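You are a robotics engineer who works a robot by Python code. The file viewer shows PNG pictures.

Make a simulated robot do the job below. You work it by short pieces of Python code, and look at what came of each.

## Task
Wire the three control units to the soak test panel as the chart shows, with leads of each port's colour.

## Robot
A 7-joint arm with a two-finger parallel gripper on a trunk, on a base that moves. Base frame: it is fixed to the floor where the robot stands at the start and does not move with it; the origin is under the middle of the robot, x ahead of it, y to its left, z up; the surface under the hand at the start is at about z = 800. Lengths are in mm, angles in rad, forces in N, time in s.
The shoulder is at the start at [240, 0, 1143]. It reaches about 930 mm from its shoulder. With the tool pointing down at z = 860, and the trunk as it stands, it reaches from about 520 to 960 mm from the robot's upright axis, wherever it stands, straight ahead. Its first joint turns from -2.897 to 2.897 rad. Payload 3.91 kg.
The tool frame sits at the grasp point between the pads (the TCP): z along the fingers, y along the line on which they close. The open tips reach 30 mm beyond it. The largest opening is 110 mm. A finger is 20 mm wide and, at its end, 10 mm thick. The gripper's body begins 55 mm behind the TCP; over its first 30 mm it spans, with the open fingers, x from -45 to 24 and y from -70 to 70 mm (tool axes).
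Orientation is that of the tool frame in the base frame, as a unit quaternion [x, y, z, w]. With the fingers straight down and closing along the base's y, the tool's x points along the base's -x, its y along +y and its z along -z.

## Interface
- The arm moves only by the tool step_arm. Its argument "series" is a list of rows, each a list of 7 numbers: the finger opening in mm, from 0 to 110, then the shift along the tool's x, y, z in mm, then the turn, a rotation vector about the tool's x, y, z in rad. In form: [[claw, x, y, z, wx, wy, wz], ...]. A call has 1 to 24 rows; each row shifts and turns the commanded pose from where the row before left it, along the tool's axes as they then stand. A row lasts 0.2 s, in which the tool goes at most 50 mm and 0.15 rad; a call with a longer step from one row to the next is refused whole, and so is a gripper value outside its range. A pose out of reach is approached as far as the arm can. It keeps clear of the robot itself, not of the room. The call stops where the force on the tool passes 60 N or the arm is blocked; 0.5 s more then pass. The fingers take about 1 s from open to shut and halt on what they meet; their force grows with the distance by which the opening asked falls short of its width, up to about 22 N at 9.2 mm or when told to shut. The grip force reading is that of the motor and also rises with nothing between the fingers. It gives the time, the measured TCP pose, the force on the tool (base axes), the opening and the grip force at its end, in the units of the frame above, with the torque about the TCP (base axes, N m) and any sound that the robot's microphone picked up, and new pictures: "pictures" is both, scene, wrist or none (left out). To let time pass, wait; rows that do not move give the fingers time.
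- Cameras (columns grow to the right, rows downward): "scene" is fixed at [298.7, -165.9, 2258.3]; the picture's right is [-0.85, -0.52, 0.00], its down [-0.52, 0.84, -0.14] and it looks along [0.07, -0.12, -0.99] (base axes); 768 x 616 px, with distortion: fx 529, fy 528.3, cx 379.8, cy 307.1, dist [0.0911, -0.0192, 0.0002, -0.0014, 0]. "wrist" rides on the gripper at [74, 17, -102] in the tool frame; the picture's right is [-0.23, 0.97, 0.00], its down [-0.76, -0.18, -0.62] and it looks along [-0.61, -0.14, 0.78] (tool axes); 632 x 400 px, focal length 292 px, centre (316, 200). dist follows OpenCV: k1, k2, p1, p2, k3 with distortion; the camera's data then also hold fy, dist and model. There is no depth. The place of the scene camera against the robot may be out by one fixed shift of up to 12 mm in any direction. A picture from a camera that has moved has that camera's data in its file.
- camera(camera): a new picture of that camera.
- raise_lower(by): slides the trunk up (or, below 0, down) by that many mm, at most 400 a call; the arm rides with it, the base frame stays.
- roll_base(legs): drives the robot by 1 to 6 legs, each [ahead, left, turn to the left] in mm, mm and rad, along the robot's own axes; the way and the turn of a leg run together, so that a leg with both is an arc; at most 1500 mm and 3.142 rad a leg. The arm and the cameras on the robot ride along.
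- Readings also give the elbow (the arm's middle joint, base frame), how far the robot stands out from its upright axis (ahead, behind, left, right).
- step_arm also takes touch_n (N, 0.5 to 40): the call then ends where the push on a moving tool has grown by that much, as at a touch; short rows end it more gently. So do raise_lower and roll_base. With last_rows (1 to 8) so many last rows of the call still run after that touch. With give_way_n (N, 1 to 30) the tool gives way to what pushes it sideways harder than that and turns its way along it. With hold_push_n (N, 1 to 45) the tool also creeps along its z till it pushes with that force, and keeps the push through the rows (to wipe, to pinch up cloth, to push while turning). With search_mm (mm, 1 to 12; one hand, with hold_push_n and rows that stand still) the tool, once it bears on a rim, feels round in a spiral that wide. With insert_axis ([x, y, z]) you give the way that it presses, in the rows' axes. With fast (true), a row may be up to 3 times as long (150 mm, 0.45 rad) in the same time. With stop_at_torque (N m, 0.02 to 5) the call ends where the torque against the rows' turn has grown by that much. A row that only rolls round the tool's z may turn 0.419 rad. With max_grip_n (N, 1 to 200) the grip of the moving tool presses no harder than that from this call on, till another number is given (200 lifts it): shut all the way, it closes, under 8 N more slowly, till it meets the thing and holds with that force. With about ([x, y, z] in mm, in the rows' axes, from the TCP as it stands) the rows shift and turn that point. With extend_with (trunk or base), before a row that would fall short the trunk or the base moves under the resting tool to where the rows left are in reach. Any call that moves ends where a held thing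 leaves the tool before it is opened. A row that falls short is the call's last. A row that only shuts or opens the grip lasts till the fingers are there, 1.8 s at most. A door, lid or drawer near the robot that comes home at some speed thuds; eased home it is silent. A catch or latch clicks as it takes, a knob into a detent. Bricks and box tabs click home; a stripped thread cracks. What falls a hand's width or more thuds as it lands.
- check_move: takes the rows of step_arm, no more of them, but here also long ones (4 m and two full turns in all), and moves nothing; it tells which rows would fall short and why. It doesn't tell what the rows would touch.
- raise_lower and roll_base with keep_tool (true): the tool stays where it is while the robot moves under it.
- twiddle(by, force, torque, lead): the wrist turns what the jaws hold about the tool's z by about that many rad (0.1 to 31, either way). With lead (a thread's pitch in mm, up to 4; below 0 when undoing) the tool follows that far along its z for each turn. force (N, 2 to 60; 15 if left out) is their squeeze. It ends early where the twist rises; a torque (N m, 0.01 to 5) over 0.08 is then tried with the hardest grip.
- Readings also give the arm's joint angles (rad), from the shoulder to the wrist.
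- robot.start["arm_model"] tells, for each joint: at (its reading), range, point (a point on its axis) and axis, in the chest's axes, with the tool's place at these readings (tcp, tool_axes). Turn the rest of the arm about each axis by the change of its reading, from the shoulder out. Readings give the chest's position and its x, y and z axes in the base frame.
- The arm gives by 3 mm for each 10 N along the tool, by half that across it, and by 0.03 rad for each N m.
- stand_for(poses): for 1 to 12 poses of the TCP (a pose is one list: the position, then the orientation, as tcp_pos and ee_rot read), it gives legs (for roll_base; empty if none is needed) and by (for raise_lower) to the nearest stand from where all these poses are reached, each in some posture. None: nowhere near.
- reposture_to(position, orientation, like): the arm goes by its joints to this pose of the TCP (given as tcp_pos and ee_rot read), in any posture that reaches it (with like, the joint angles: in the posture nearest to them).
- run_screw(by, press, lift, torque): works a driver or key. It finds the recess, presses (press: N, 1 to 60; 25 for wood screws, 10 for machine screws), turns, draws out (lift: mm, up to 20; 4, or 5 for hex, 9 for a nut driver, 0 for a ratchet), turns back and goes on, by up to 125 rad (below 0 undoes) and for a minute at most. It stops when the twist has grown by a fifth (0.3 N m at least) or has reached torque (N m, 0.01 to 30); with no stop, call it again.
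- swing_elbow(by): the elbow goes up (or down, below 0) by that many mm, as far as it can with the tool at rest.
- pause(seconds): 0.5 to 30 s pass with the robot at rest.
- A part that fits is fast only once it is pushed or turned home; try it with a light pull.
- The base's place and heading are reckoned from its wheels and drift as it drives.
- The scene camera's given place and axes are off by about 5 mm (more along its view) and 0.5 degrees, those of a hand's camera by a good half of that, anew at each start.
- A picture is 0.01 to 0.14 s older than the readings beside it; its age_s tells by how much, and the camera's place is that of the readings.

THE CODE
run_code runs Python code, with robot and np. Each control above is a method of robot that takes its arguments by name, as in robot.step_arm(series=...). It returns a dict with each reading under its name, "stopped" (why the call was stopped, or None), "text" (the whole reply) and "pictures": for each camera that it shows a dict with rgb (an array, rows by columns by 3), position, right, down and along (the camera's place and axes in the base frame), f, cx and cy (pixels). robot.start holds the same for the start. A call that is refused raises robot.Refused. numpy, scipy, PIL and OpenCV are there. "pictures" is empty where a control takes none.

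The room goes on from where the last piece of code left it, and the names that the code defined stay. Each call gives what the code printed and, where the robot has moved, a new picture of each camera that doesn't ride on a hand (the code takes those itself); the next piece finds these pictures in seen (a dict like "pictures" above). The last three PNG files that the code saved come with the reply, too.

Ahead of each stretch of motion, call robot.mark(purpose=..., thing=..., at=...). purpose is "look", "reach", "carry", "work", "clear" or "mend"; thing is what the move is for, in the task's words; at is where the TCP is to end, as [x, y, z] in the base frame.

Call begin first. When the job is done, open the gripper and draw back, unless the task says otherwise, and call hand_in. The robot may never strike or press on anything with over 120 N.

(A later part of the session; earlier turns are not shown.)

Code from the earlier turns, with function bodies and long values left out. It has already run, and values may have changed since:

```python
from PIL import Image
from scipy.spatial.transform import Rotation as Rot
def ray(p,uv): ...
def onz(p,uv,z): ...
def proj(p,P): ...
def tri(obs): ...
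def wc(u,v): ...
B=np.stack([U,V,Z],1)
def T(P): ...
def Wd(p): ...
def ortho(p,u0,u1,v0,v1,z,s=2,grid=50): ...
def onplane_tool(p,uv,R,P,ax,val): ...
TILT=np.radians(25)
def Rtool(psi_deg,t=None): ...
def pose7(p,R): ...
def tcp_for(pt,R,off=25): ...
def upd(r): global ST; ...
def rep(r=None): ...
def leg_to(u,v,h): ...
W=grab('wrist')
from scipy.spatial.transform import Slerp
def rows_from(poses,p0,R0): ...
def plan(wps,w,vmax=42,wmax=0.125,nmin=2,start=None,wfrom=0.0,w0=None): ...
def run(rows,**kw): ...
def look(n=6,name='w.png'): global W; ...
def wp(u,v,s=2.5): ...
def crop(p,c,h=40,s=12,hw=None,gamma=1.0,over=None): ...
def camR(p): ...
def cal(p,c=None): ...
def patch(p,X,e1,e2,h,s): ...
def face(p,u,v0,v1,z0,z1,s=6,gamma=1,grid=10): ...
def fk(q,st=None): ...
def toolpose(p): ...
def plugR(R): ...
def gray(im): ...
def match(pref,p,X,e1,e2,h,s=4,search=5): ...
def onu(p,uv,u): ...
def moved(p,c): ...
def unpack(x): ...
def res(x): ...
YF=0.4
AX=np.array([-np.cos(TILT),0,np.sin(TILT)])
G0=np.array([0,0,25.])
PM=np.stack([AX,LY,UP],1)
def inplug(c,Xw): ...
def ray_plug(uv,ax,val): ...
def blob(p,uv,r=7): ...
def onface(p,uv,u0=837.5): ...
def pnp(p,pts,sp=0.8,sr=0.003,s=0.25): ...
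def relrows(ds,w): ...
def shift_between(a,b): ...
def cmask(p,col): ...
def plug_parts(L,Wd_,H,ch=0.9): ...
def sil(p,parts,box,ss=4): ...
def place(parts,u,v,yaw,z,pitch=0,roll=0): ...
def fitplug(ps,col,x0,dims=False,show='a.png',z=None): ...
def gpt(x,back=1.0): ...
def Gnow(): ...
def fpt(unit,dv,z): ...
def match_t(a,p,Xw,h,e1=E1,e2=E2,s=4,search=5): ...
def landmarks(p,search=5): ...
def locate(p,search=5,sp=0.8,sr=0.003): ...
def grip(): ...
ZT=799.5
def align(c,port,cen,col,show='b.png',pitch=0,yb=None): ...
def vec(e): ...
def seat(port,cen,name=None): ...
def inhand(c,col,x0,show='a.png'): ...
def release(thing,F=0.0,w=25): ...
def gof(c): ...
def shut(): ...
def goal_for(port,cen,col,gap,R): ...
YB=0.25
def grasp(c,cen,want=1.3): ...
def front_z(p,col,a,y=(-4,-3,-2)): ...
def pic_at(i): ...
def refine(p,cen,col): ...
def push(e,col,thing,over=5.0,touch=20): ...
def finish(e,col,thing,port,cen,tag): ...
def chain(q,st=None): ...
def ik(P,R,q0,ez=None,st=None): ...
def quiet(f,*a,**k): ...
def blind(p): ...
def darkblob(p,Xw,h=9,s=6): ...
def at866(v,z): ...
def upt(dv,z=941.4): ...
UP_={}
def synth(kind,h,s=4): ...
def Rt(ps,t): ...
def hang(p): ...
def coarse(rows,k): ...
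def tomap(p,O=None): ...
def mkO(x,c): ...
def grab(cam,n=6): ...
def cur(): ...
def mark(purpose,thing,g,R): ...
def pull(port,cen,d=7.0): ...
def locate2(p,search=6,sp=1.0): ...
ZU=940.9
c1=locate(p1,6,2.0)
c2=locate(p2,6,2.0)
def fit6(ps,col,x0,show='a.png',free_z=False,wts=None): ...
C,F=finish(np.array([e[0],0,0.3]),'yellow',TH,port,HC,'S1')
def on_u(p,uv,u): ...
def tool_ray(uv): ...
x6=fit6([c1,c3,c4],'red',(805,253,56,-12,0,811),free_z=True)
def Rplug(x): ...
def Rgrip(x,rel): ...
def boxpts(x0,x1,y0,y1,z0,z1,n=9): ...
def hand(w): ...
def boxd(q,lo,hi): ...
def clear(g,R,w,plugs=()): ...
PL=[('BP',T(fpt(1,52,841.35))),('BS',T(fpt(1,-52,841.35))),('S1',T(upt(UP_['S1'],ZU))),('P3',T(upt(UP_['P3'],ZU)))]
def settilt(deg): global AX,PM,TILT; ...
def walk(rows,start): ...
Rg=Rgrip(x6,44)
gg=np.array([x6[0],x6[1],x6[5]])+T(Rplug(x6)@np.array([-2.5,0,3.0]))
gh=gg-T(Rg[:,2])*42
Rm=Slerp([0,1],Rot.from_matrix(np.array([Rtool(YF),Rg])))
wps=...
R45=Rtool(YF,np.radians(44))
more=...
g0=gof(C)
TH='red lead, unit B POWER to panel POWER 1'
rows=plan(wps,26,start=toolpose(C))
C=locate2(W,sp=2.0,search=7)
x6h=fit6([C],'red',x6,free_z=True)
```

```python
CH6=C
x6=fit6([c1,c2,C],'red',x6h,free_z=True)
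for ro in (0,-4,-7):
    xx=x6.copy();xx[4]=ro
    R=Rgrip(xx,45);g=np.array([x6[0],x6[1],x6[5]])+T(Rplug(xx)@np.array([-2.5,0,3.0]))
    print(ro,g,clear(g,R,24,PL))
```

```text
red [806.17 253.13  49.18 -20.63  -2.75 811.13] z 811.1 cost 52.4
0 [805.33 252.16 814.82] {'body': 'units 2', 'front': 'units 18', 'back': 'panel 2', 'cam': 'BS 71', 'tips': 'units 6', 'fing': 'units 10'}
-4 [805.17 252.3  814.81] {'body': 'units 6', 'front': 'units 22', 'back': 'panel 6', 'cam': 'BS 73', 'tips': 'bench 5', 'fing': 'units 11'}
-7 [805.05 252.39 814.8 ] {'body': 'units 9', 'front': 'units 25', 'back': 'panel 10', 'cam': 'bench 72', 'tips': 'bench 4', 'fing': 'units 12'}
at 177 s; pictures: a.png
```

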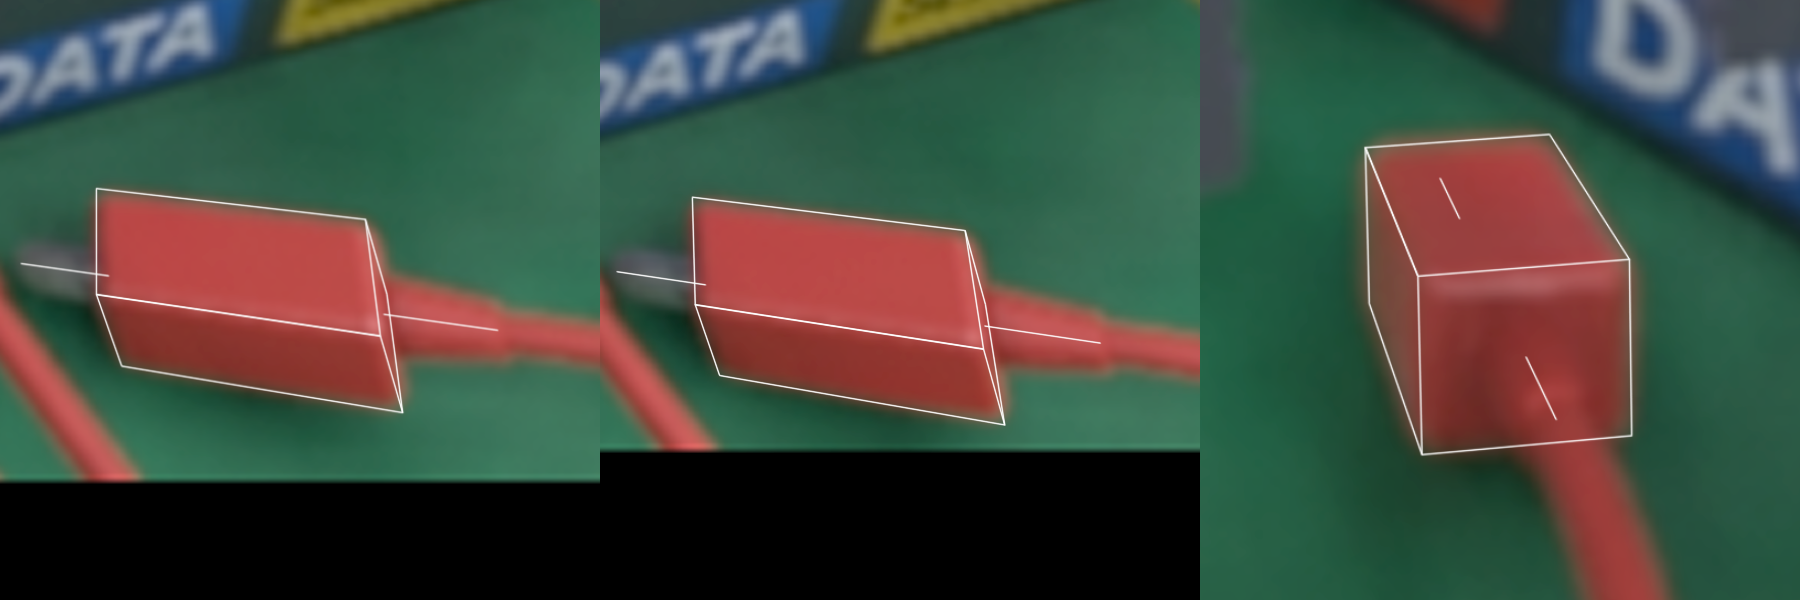

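```python
xx=x6.copy();xx[:2]=(x6[:2]+x6h[:2])/2;xx[3]=-20.2;xx[4]=-7
Rg=Rgrip(xx,45);gg=np.array([xx[0],xx[1],xx[5]])+T(Rplug(xx)@np.array([-2.2,0,2.2]));print(gg,clear(gg,Rg,26,PL))
mark('reach',TH,gg,Rg)
rows=plan([(gg-T(Rg[:,2])*18,Rg),(gg,Rg)],26,vmax=14,start=toolpose(C));print(len(rows))
r=run(rows)
look(8);CG=locate2(W,sp=2.0,search=7);print(gof(CG))
x6g=fit6([c1,CH6,CG],'red',x6,free_z=True)
```

```text
[804.85 252.03 813.94] {'body': 'units 9', 'front': 'units 24', 'back': 'panel 11', 'cam': 'bench 70', 'tips': 'bench 3', 'fing': 'units 12'}
6
stopped: None | t 178.3 tcp(T) [797.21 246.87 836.79] grip pt [805.68 253.28 814.17] yaw 51.43 pitch -0.68 roll -6.65 F(T) [-0.37 -0.51  0.5 ] tq [-0.03  0.04 -0.03] w 26.1 gf 0.0
   q [-0.517, 1.419, 1.709, 1.557, -0.984, -1.504, -2.032] elbow [ 525.13  494.2  1077.5 ]
    ["joints allow a turn about the tool's z of: [5.061, -1.745]"]
['B34', 'B-17', 'B-68']
shift [-1.68 -2.37  0.3 ] rot [ 0.02 -0.08 -0.01] res [0.04 0.1  0.08]
[804.14 250.92 814.25]
red [806.32 252.95  49.6  -18.91  -2.76 810.89] z 810.9 cost 51.8
at 178 s; pictures: scene, w.png, a.png
```

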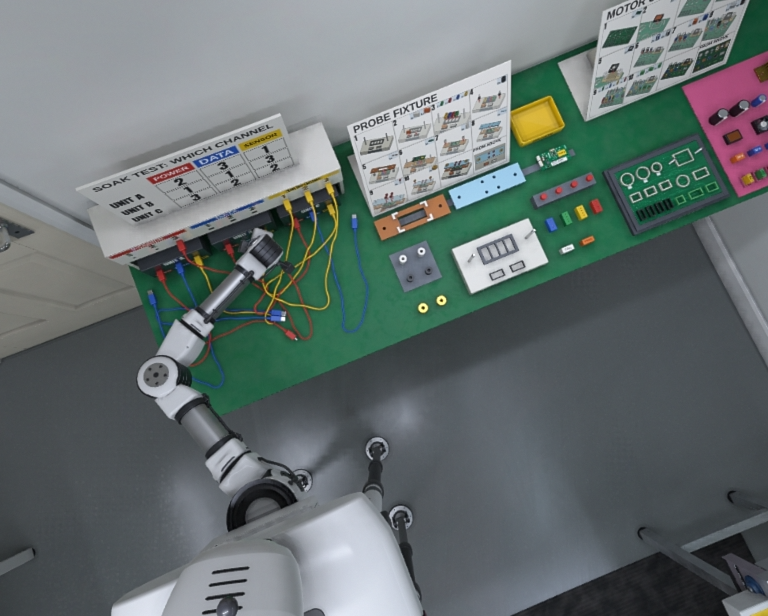

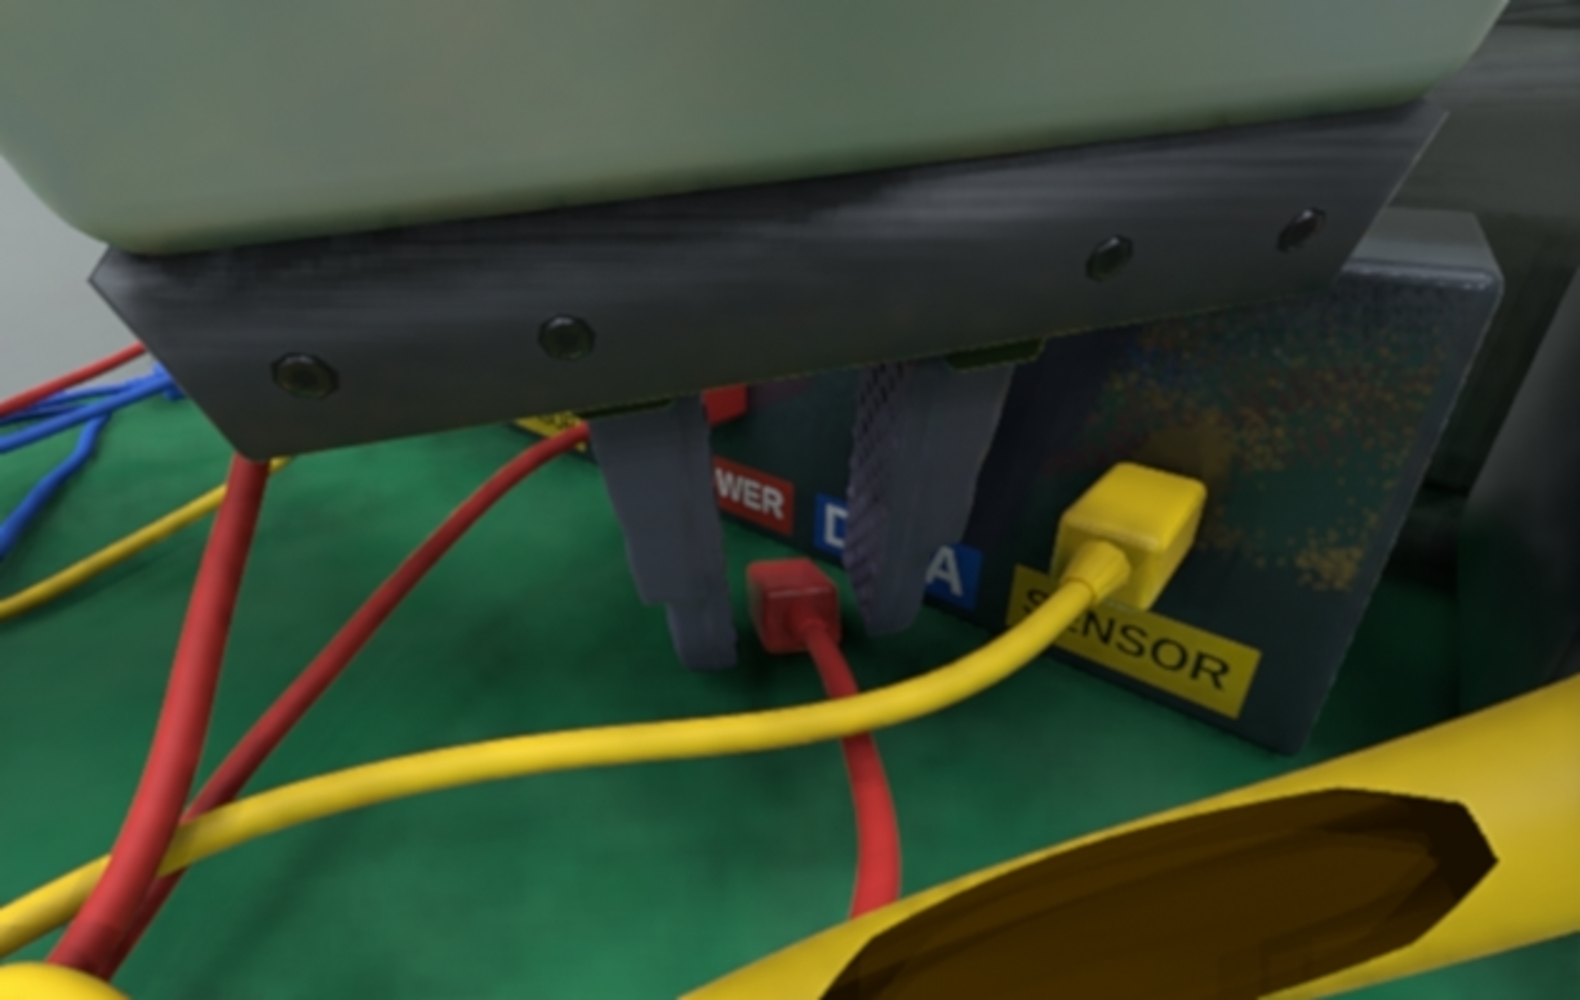

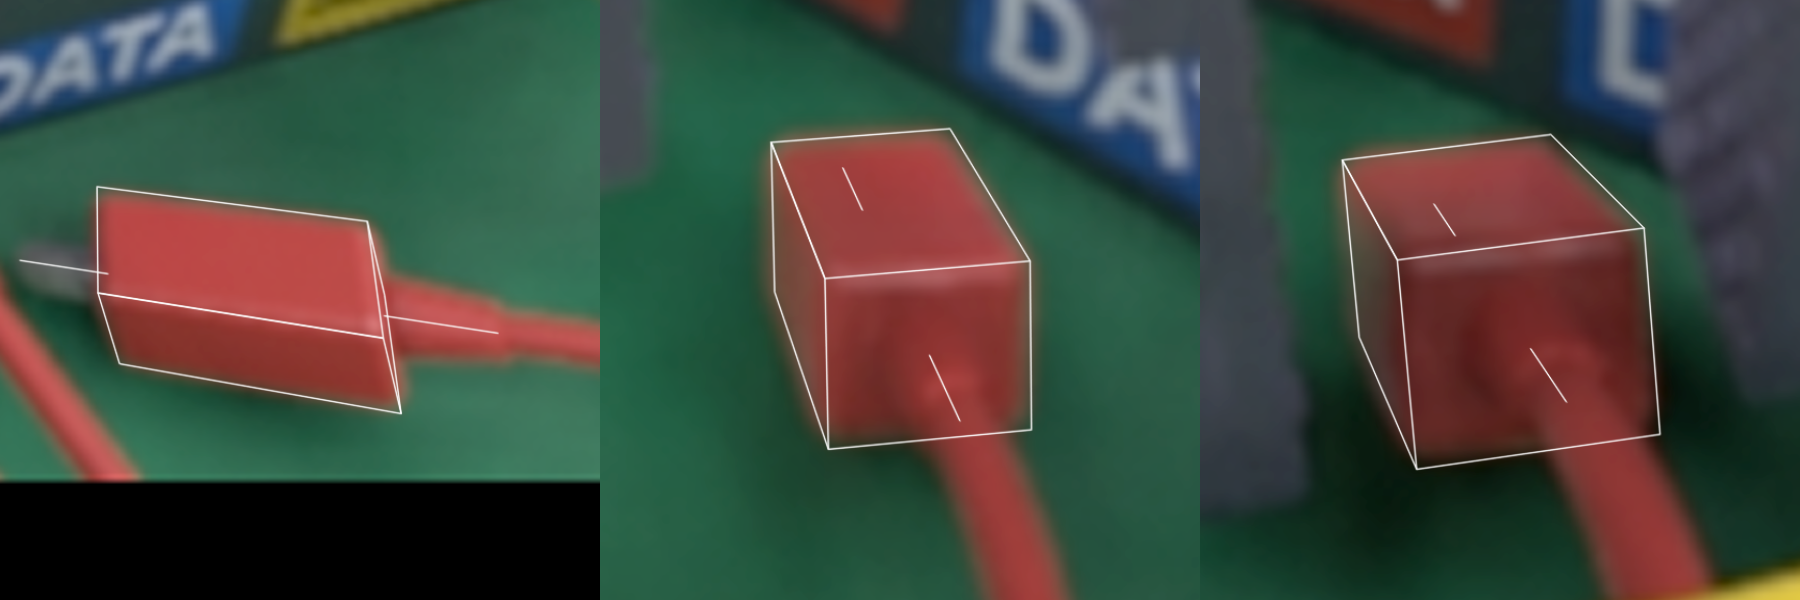

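```python
settilt(45)
def inhand6(c,x):
    P,R=toolpose(c);cen=inplug(c,Wd((x[0],x[1],x[5])));M=PM.T@R.T@Rplug(x);a=M[:,0]
    print('centre',cen,'yaw %.1f pitch %.1f roll %.1f'%(np.degrees(np.arctan2(a[1],a[0])),np.degrees(np.arcsin(a[2])),np.degrees(np.arcsin(M[2,1]))));return cen,np.degrees(np.arcsin(a[2]))
x6s=fit6([CG],'red',x6g,free_z=True,show=None)
inhand6(CG,x6s);HC,HP=inhand6(CG,x6g)
Wopen=W
shut()
look(8);CG=locate2(W,sp=2.0,search=7);print(gof(CG))
def handover(p,cen,pit,col,h=30,s=12):
    P,R=toolpose(p);Mp=Rot.from_euler('y',-pit,degrees=True).as_matrix().T;c0=np.array(cen);L,Wb,H=26,14,12
    def w_(q): return [P+R@(G0+PM@k) for k in np.array(q)@Mp+c0]
    box=w_([(-L/2,-Wb/2,H/2),(L/2,-Wb/2,H/2),(L/2,Wb/2,H/2),(-L/2,Wb/2,H/2),(-L/2,-Wb/2,H/2),(-L/2,-Wb/2,-H/2),(-L/2,Wb/2,-H/2),(-L/2,Wb/2,H/2)])
    t=np.linspace(0,2*np.pi,25);rel=w_([(-23,2.7*np.cos(a),2.7*np.sin(a)) for a in t])
    return crop(p,wp(795,610),h,s,gamma=0.6,hw=26,over=[(box,(255,255,255)),(rel,(255,255,0))])[0]
Image.fromarray(np.hstack([handover(Wopen,HC,HP,'red'),handover(W,[HC[0],YB,HC[2]],HP,'red')])).save('b.png')
```

```text
red [806.05 252.5   49.04 -18.    -2.86 811.09] z 811.1 cost 18.8
centre [ 3.4  -0.13 -2.14] yaw -0.2 pitch 2.5 roll 4.3
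centre [ 3.95 -0.04 -2.13] yaw 0.4 pitch 1.6 roll 4.2
width 13.9 grip 22.1 F [ 0.32 -0.27  0.6 ]
['B34', 'B-17', 'B-68']
shift [-1.64 -2.38  0.09] rot [ 0.04 -0.02 -0.03] res [0.06 0.02 0.02]
[803.75 250.59 814.12]
at 179 s; pictures: scene, w.png, b.png
```

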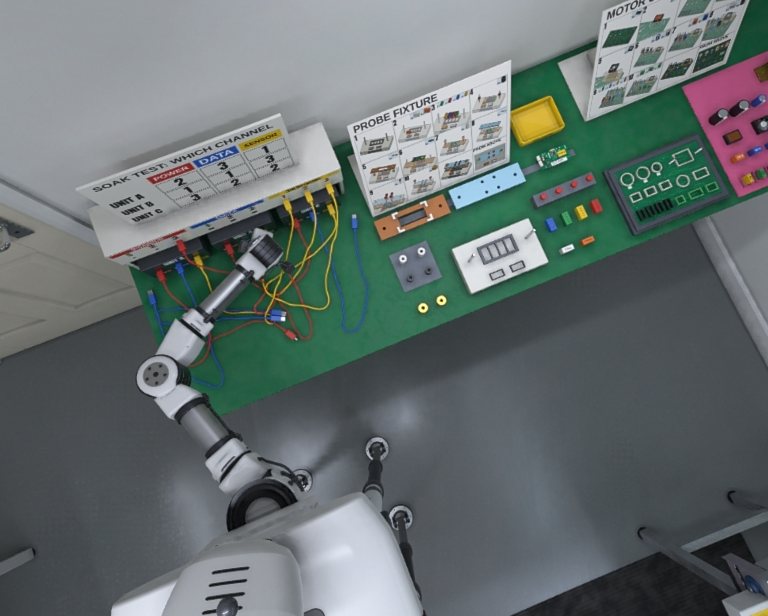

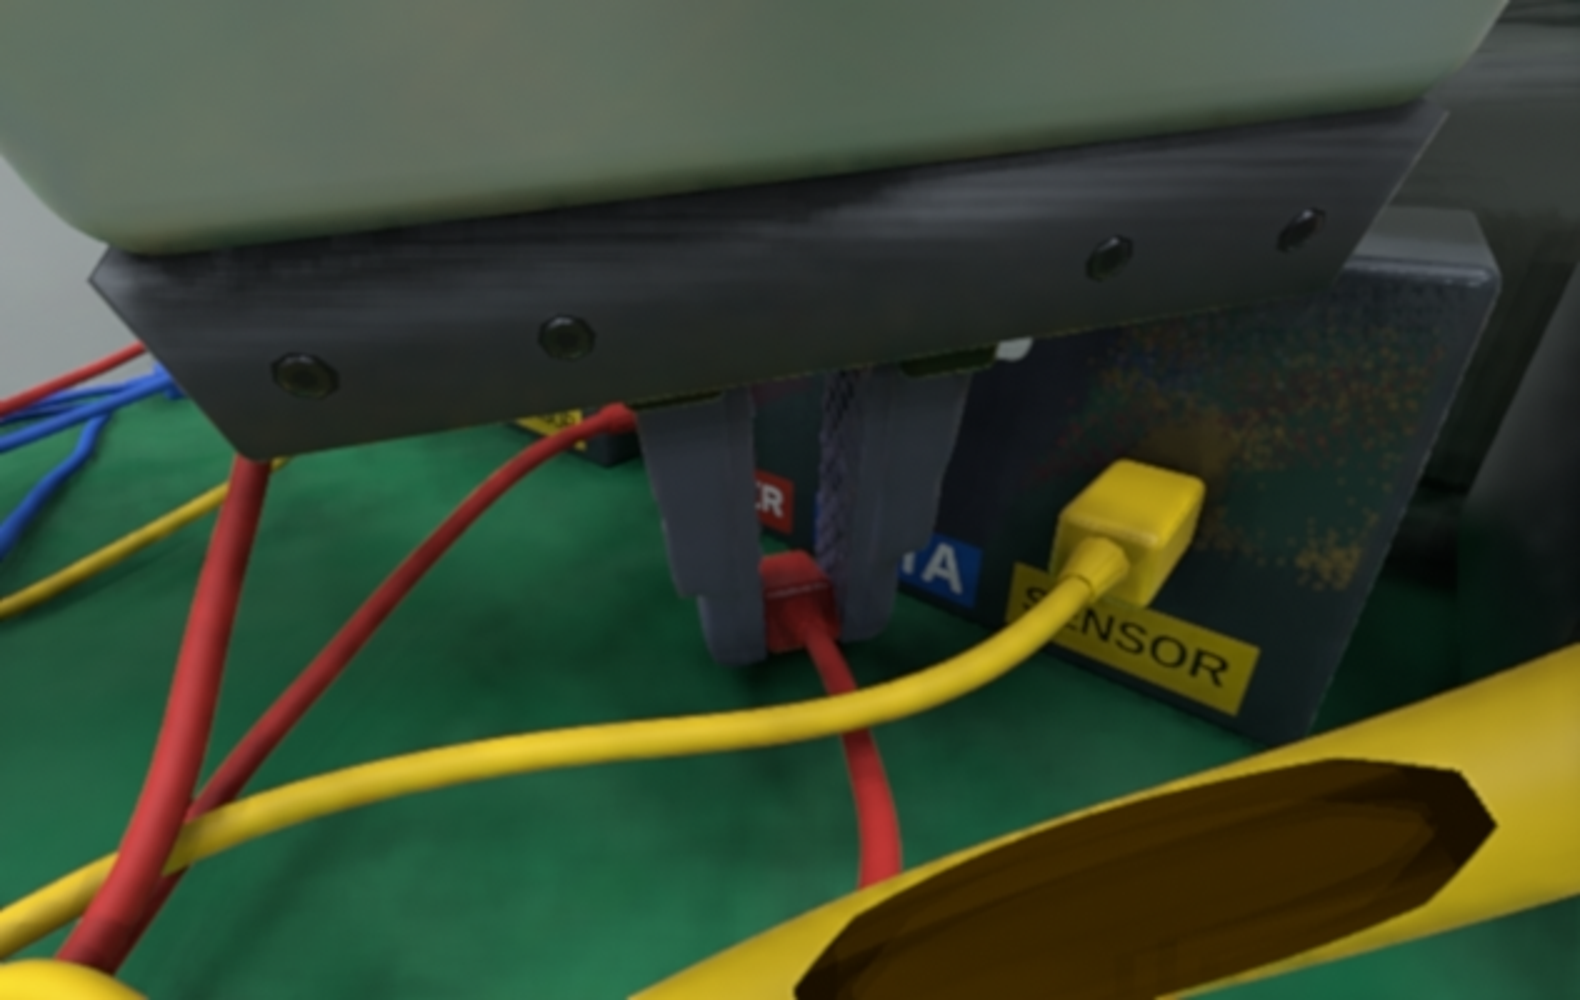

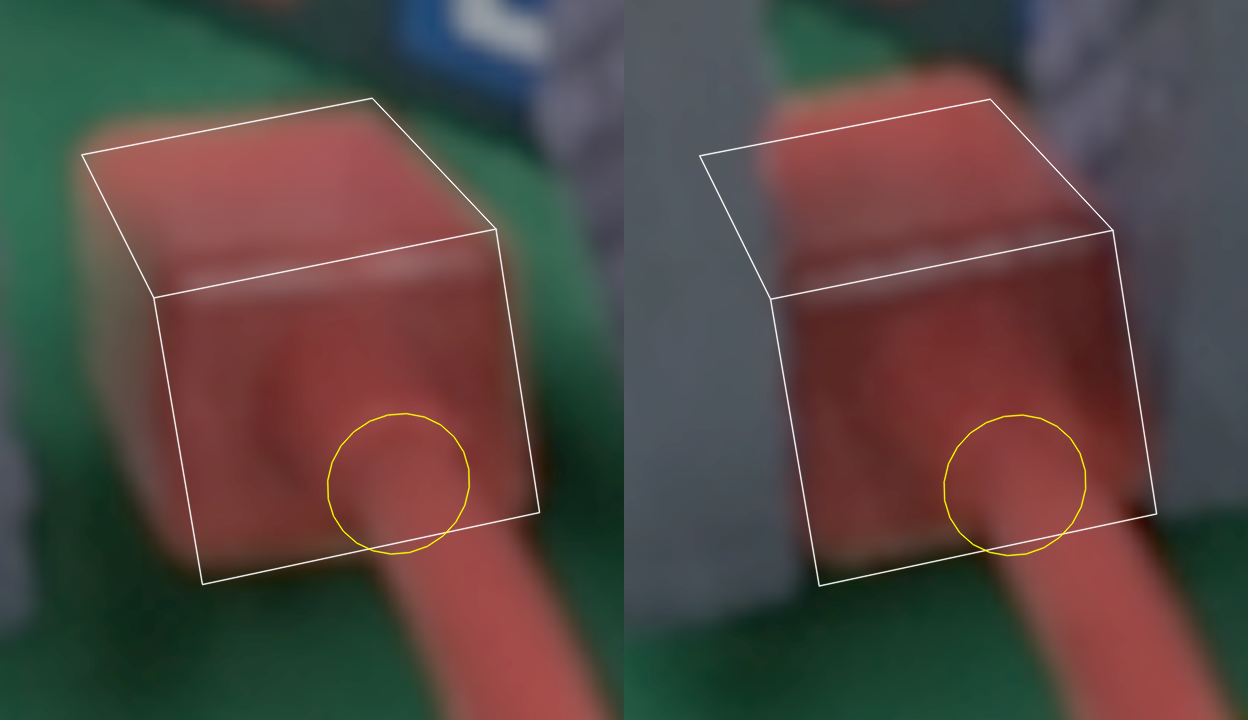

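```python
ct=PM@np.array([4.0,YB,-1.4]);settilt(41.3);HC=PM.T@ct;HP=0;print(HC)
port=upt(UP_['P1'],ZU);R=Rtool(YF);g=goal_for(port,HC,'red',8,R);print(g)
g0=gof(CG);Rs=toolpose(CG)[1]
Rm=Slerp([0,1],Rot.from_matrix(np.array([Rs,R])))
mark('carry',TH,g,R)
wps=[(g0+[-12,-1,44],Rm(0.03).as_matrix()),(np.array([778,290,928.]),Rm(0.35).as_matrix()),(np.array([772,385,962.]),Rm(0.72).as_matrix()),(np.array([788,470,953.]),Rm(0.97).as_matrix())]
rows=plan(wps,0,vmax=32,start=toolpose(CG));print(len(rows))
print([min(clear(g_,R_,14,PL).values(),key=lambda s:float(s.split()[1])) for g_,R_,w_ in walk(rows,toolpose(CG))])
r=run(rows)
look(6);C=locate(W,8,2.5);print(gof(C))
sc=grab('scene',8)
Image.fromarray(ortho(sc,430,900,-160,620,803,1.9,50)).save('s.png')
```

```text
[ 3.9   0.25 -1.66]
[819.97 504.54 942.56]
12
['panel 14', 'units 21', 'units 28', 'units 43', 'panel 58', 'P3 60', 'P3 45', 'P3 39', 'P3 36', 'P3 43', 'P3 56', 'panel 55']
stopped: None | t 182.1 tcp(T) [773.08 467.72 971.24] grip pt [789.44 468.3  952.35] yaw 2.29 pitch -0.39 roll -0.21 F(T) [-0.13 -0.34 -0.6 ] tq [-0.02 -0.02  0.  ] w 13.9 gf 21.9
   q [-1.248, 1.639, 1.662, 1.963, -1.031, -0.976, -0.96] elbow [ 344.6   679.29 1166.6 ]
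    ["joints allow a turn about the tool's z of: [4.363, -4.712]"]
['P1', 'D1', 'D2', 'D2n', 'D1n']
pnp shift [-1.38  0.22  0.68] rot [ 0.15 -0.17  0.  ] res [0.02 0.31 0.52 0.34 0.45]
[788.2  468.65 953.4 ]
at 182 s; pictures: scene, w.png, s.png
```

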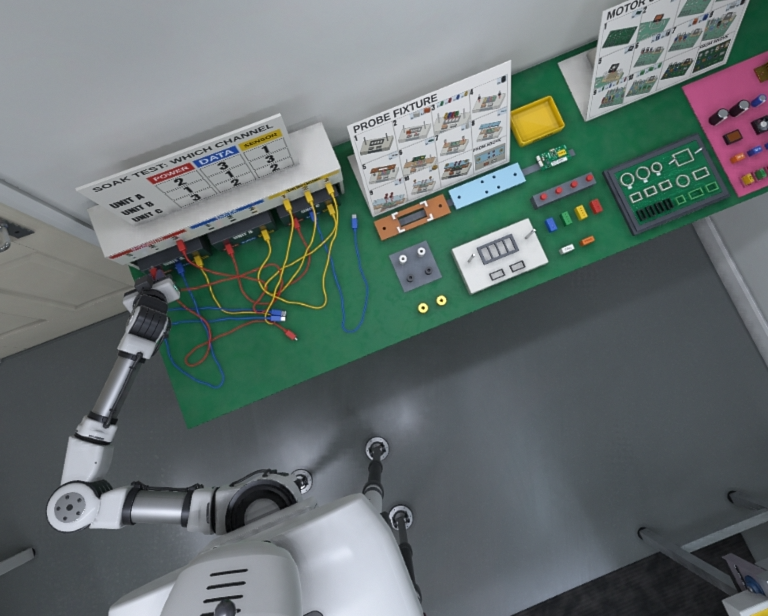

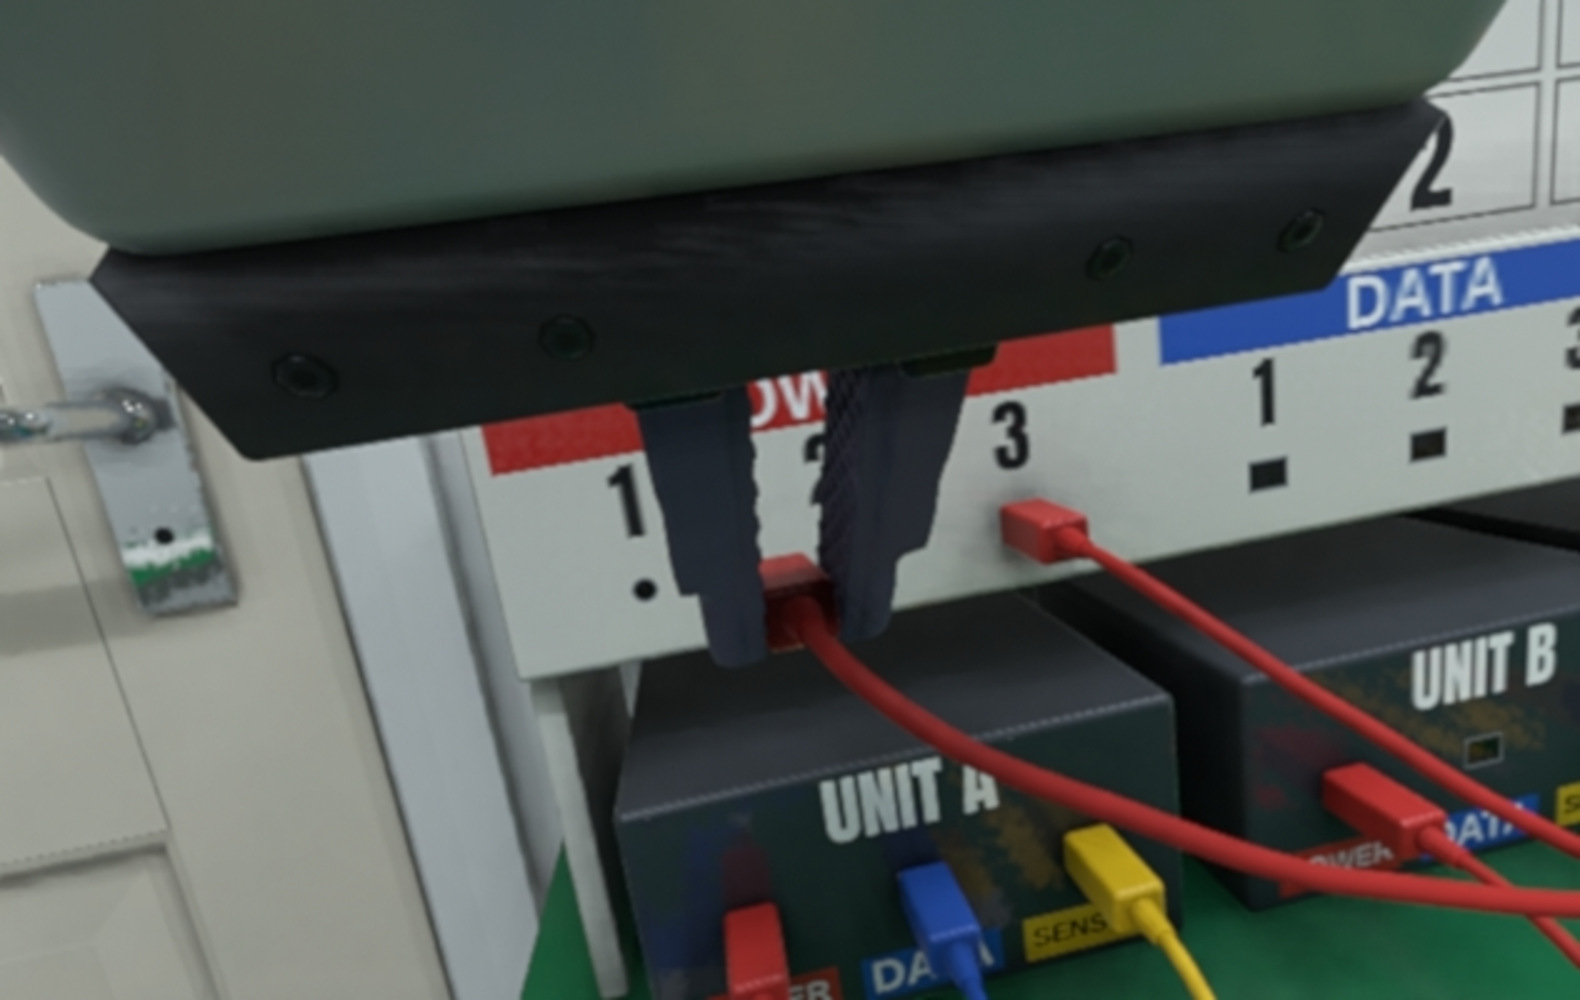

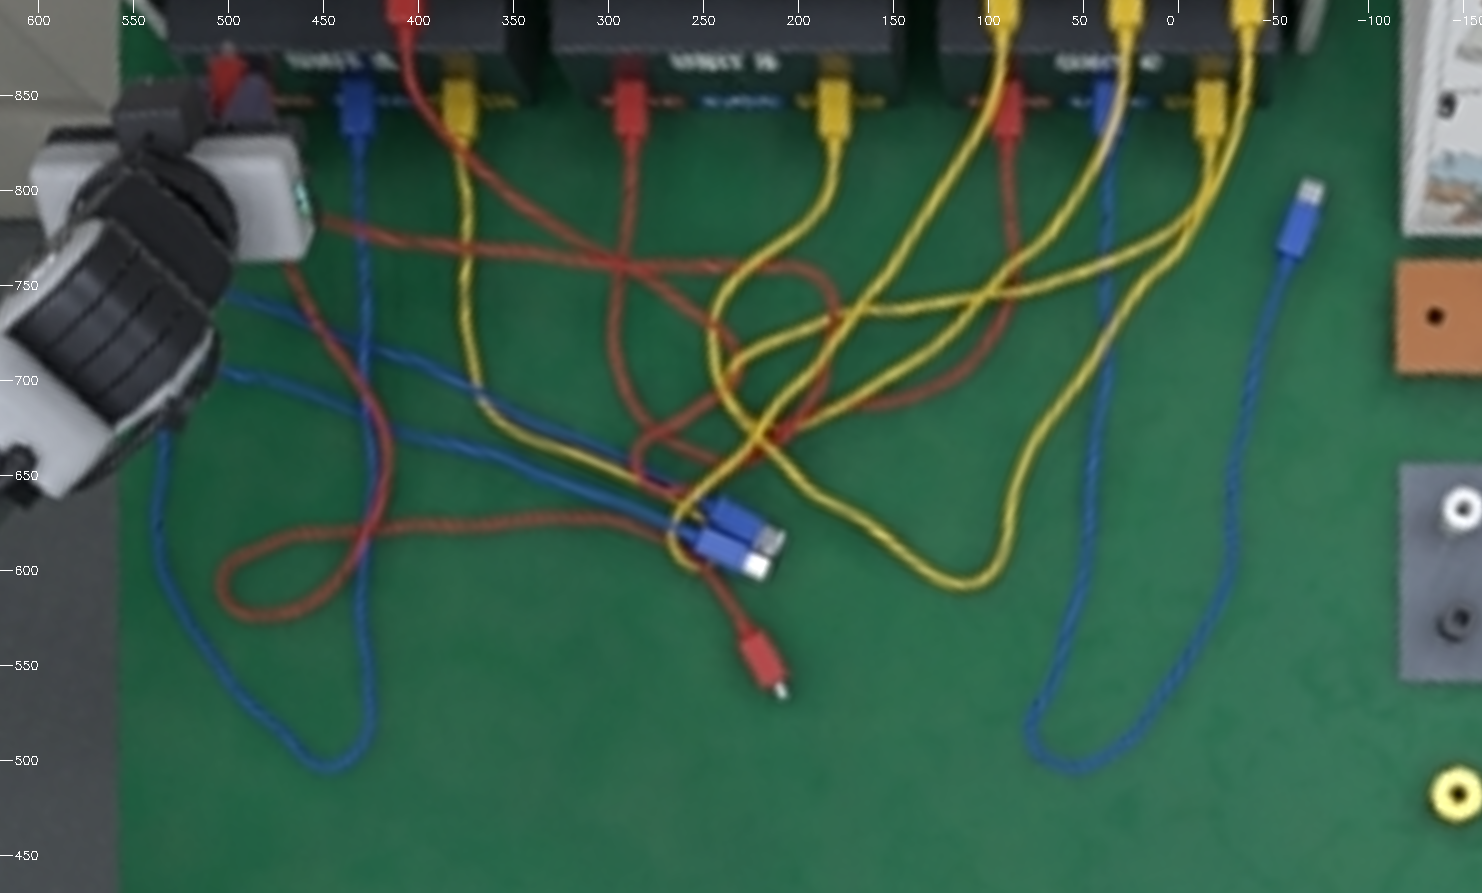

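```python
g=goal_for(port,HC,'red',6,R)
rows=plan([(g+[-14,-4,1],R),(g,R)],0,vmax=16,start=toolpose(C));print(len(rows));r=run(rows)
look(8);C=locate(W,7,2.0);print('front z',front_z(W,'red',HC[0]+13)-6.55,HC)
e=align(C,port,HC,'red',pitch=HP)
Image.fromarray(handover(W,HC,0,'red')).save('a.png')
```

```text
6
stopped: None | t 183.6 tcp(T) [808.35 504.09 960.07] grip pt [824.67 504.07 941.12] yaw 0.19 pitch -0.57 roll -0.23 F(T) [-1.02 -0.12 -0.6 ] tq [ 0.01 -0.01  0.01] w 13.9 gf 22.3
   q [-1.222, 1.621, 1.682, 1.794, -1.121, -0.878, -0.771] elbow [ 354.69  672.52 1158.2 ]
    ["joints allow a turn about the tool's z of: [4.189, -4.712]"]
['P2', 'D1', 'D1n']
pnp shift [-2.09 -0.98 -0.17] rot [ 0.05 -0.06 -0.03] res [0.03 0.68 0.45]
front z -2.1833333333333282 [ 3.9   0.25 -1.66]
G [822.62 503.06 941.09] to go (in, left, up): [5.38 1.62 1.7 ]
at 184 s; pictures: scene, w.png, b.png, a.png
```

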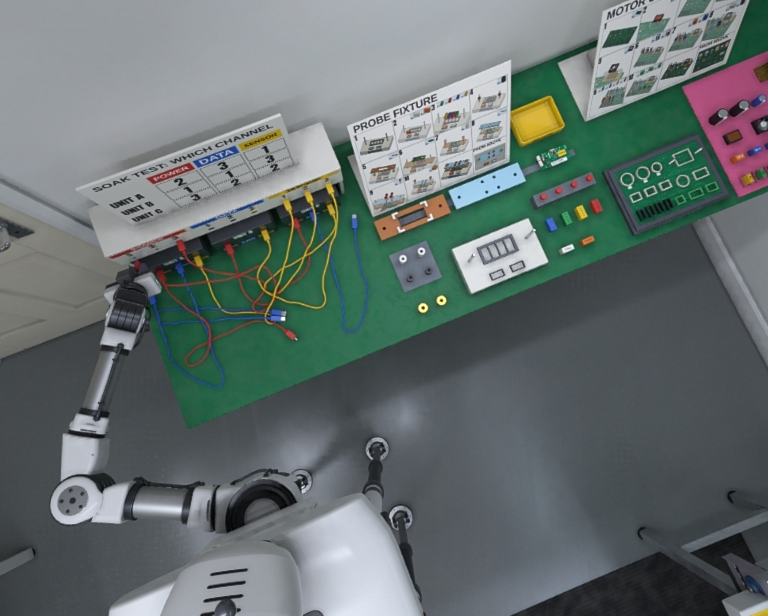

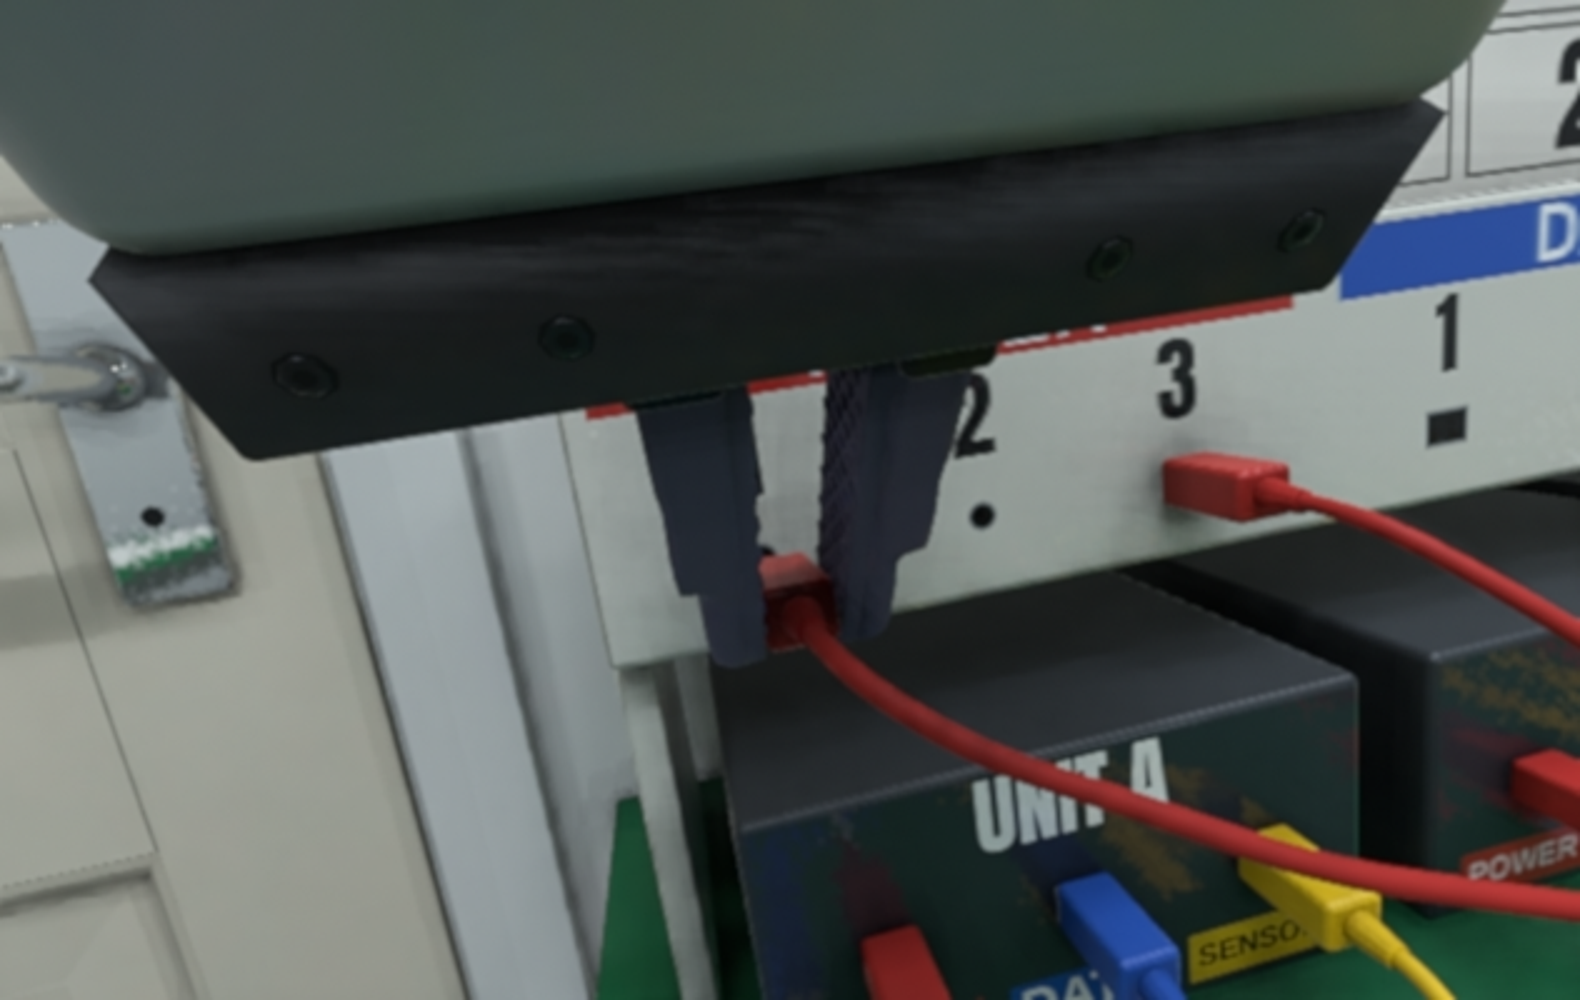

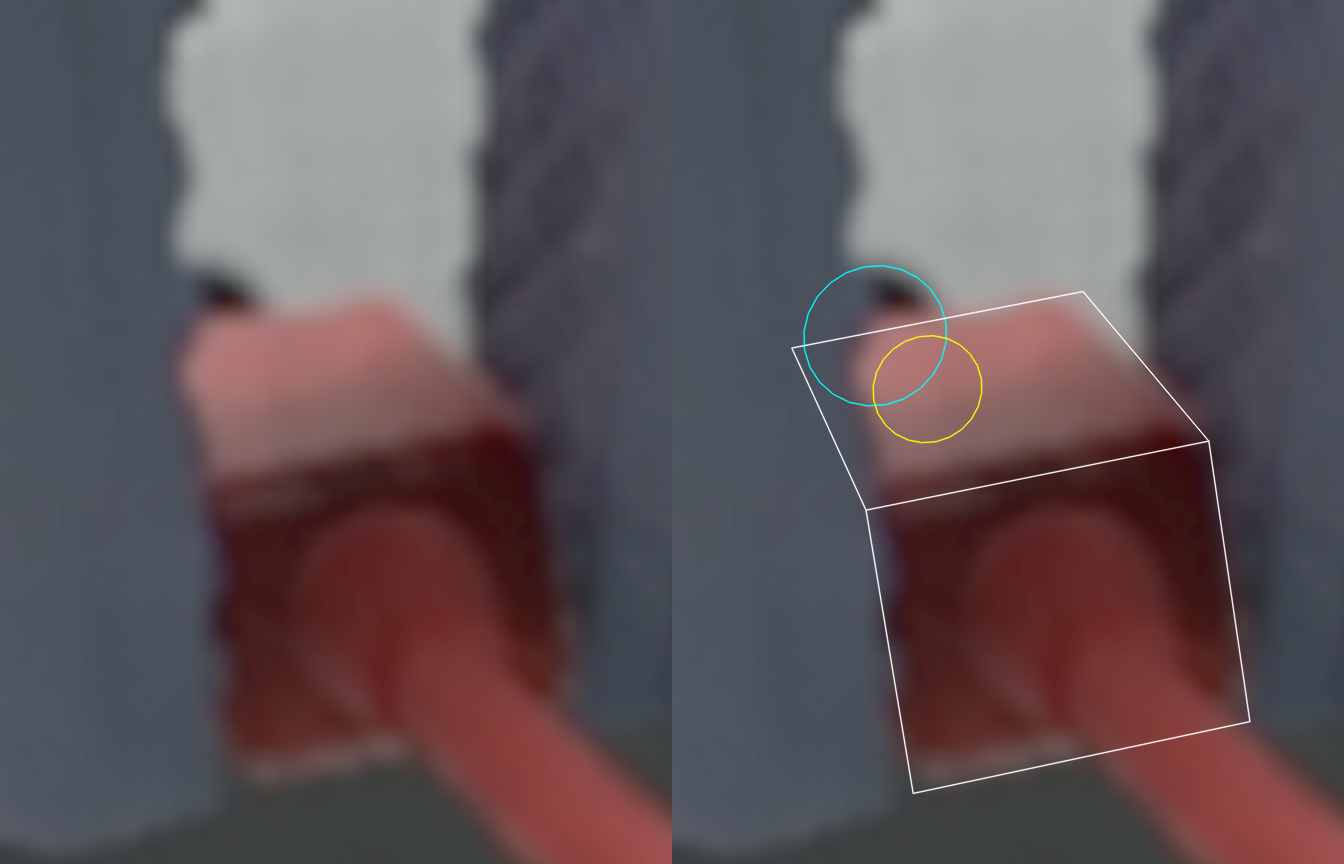

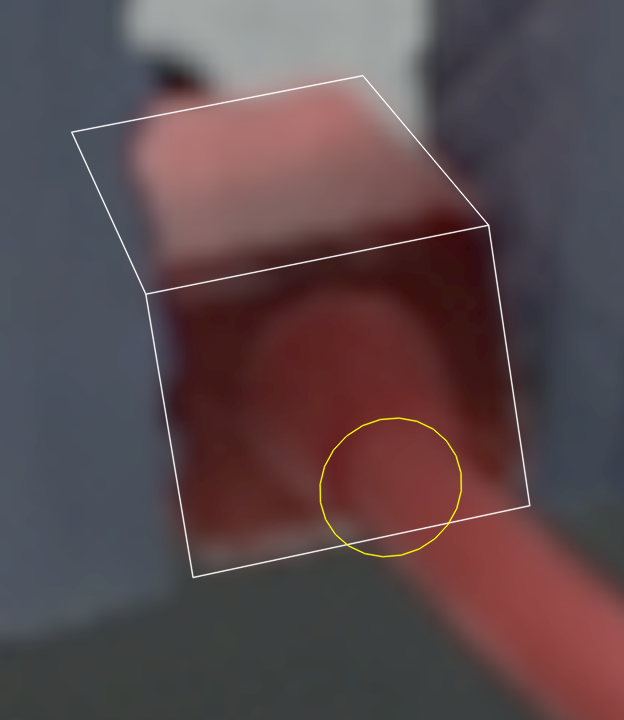

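```python
ct=PM@np.array([3.9,YB,-1.65]);settilt(42.3);HC=PM.T@ct;print(HC)
R=Rtool(YF);g=goal_for(port,HC,'red',2.8,R);print(g,gof(C))
rows=plan([(g,R)],0,start=toolpose(C));print(len(rows));r=run(rows)
look(8);C=locate(W,7,2.0);e=align(C,port,HC,'red',pitch=0)
```

```text
[ 3.93  0.25 -1.58]
[825.14 504.57 942.48] [822.62 503.06 941.09]
2
stopped: None | t 184.3 tcp(T) [810.17 507.14 962.47] grip pt [827.06 507.26 944.03] yaw 0.22 pitch 0.19 roll 0.16 F(T) [ 0.39 -0.71 -0.6 ] tq [-0.04 -0.   -0.01] w 13.9 gf 21.6
   q [-1.229, 1.614, 1.681, 1.799, -1.084, -0.864, -0.785] elbow [ 349.61  676.62 1154.2 ]
    ["joints allow a turn about the tool's z of: [4.189, -4.712]"]
['P2', 'D1', 'D1n']
pnp shift [-1.98 -1.64 -0.6 ] rot [ 0.06 -0.06 -0.03] res [0.04 0.64 0.41]
G [825.11 505.6  943.55] to go (in, left, up): [ 2.82 -0.93 -1.18]
at 184 s; pictures: scene, w.png, b.png
```

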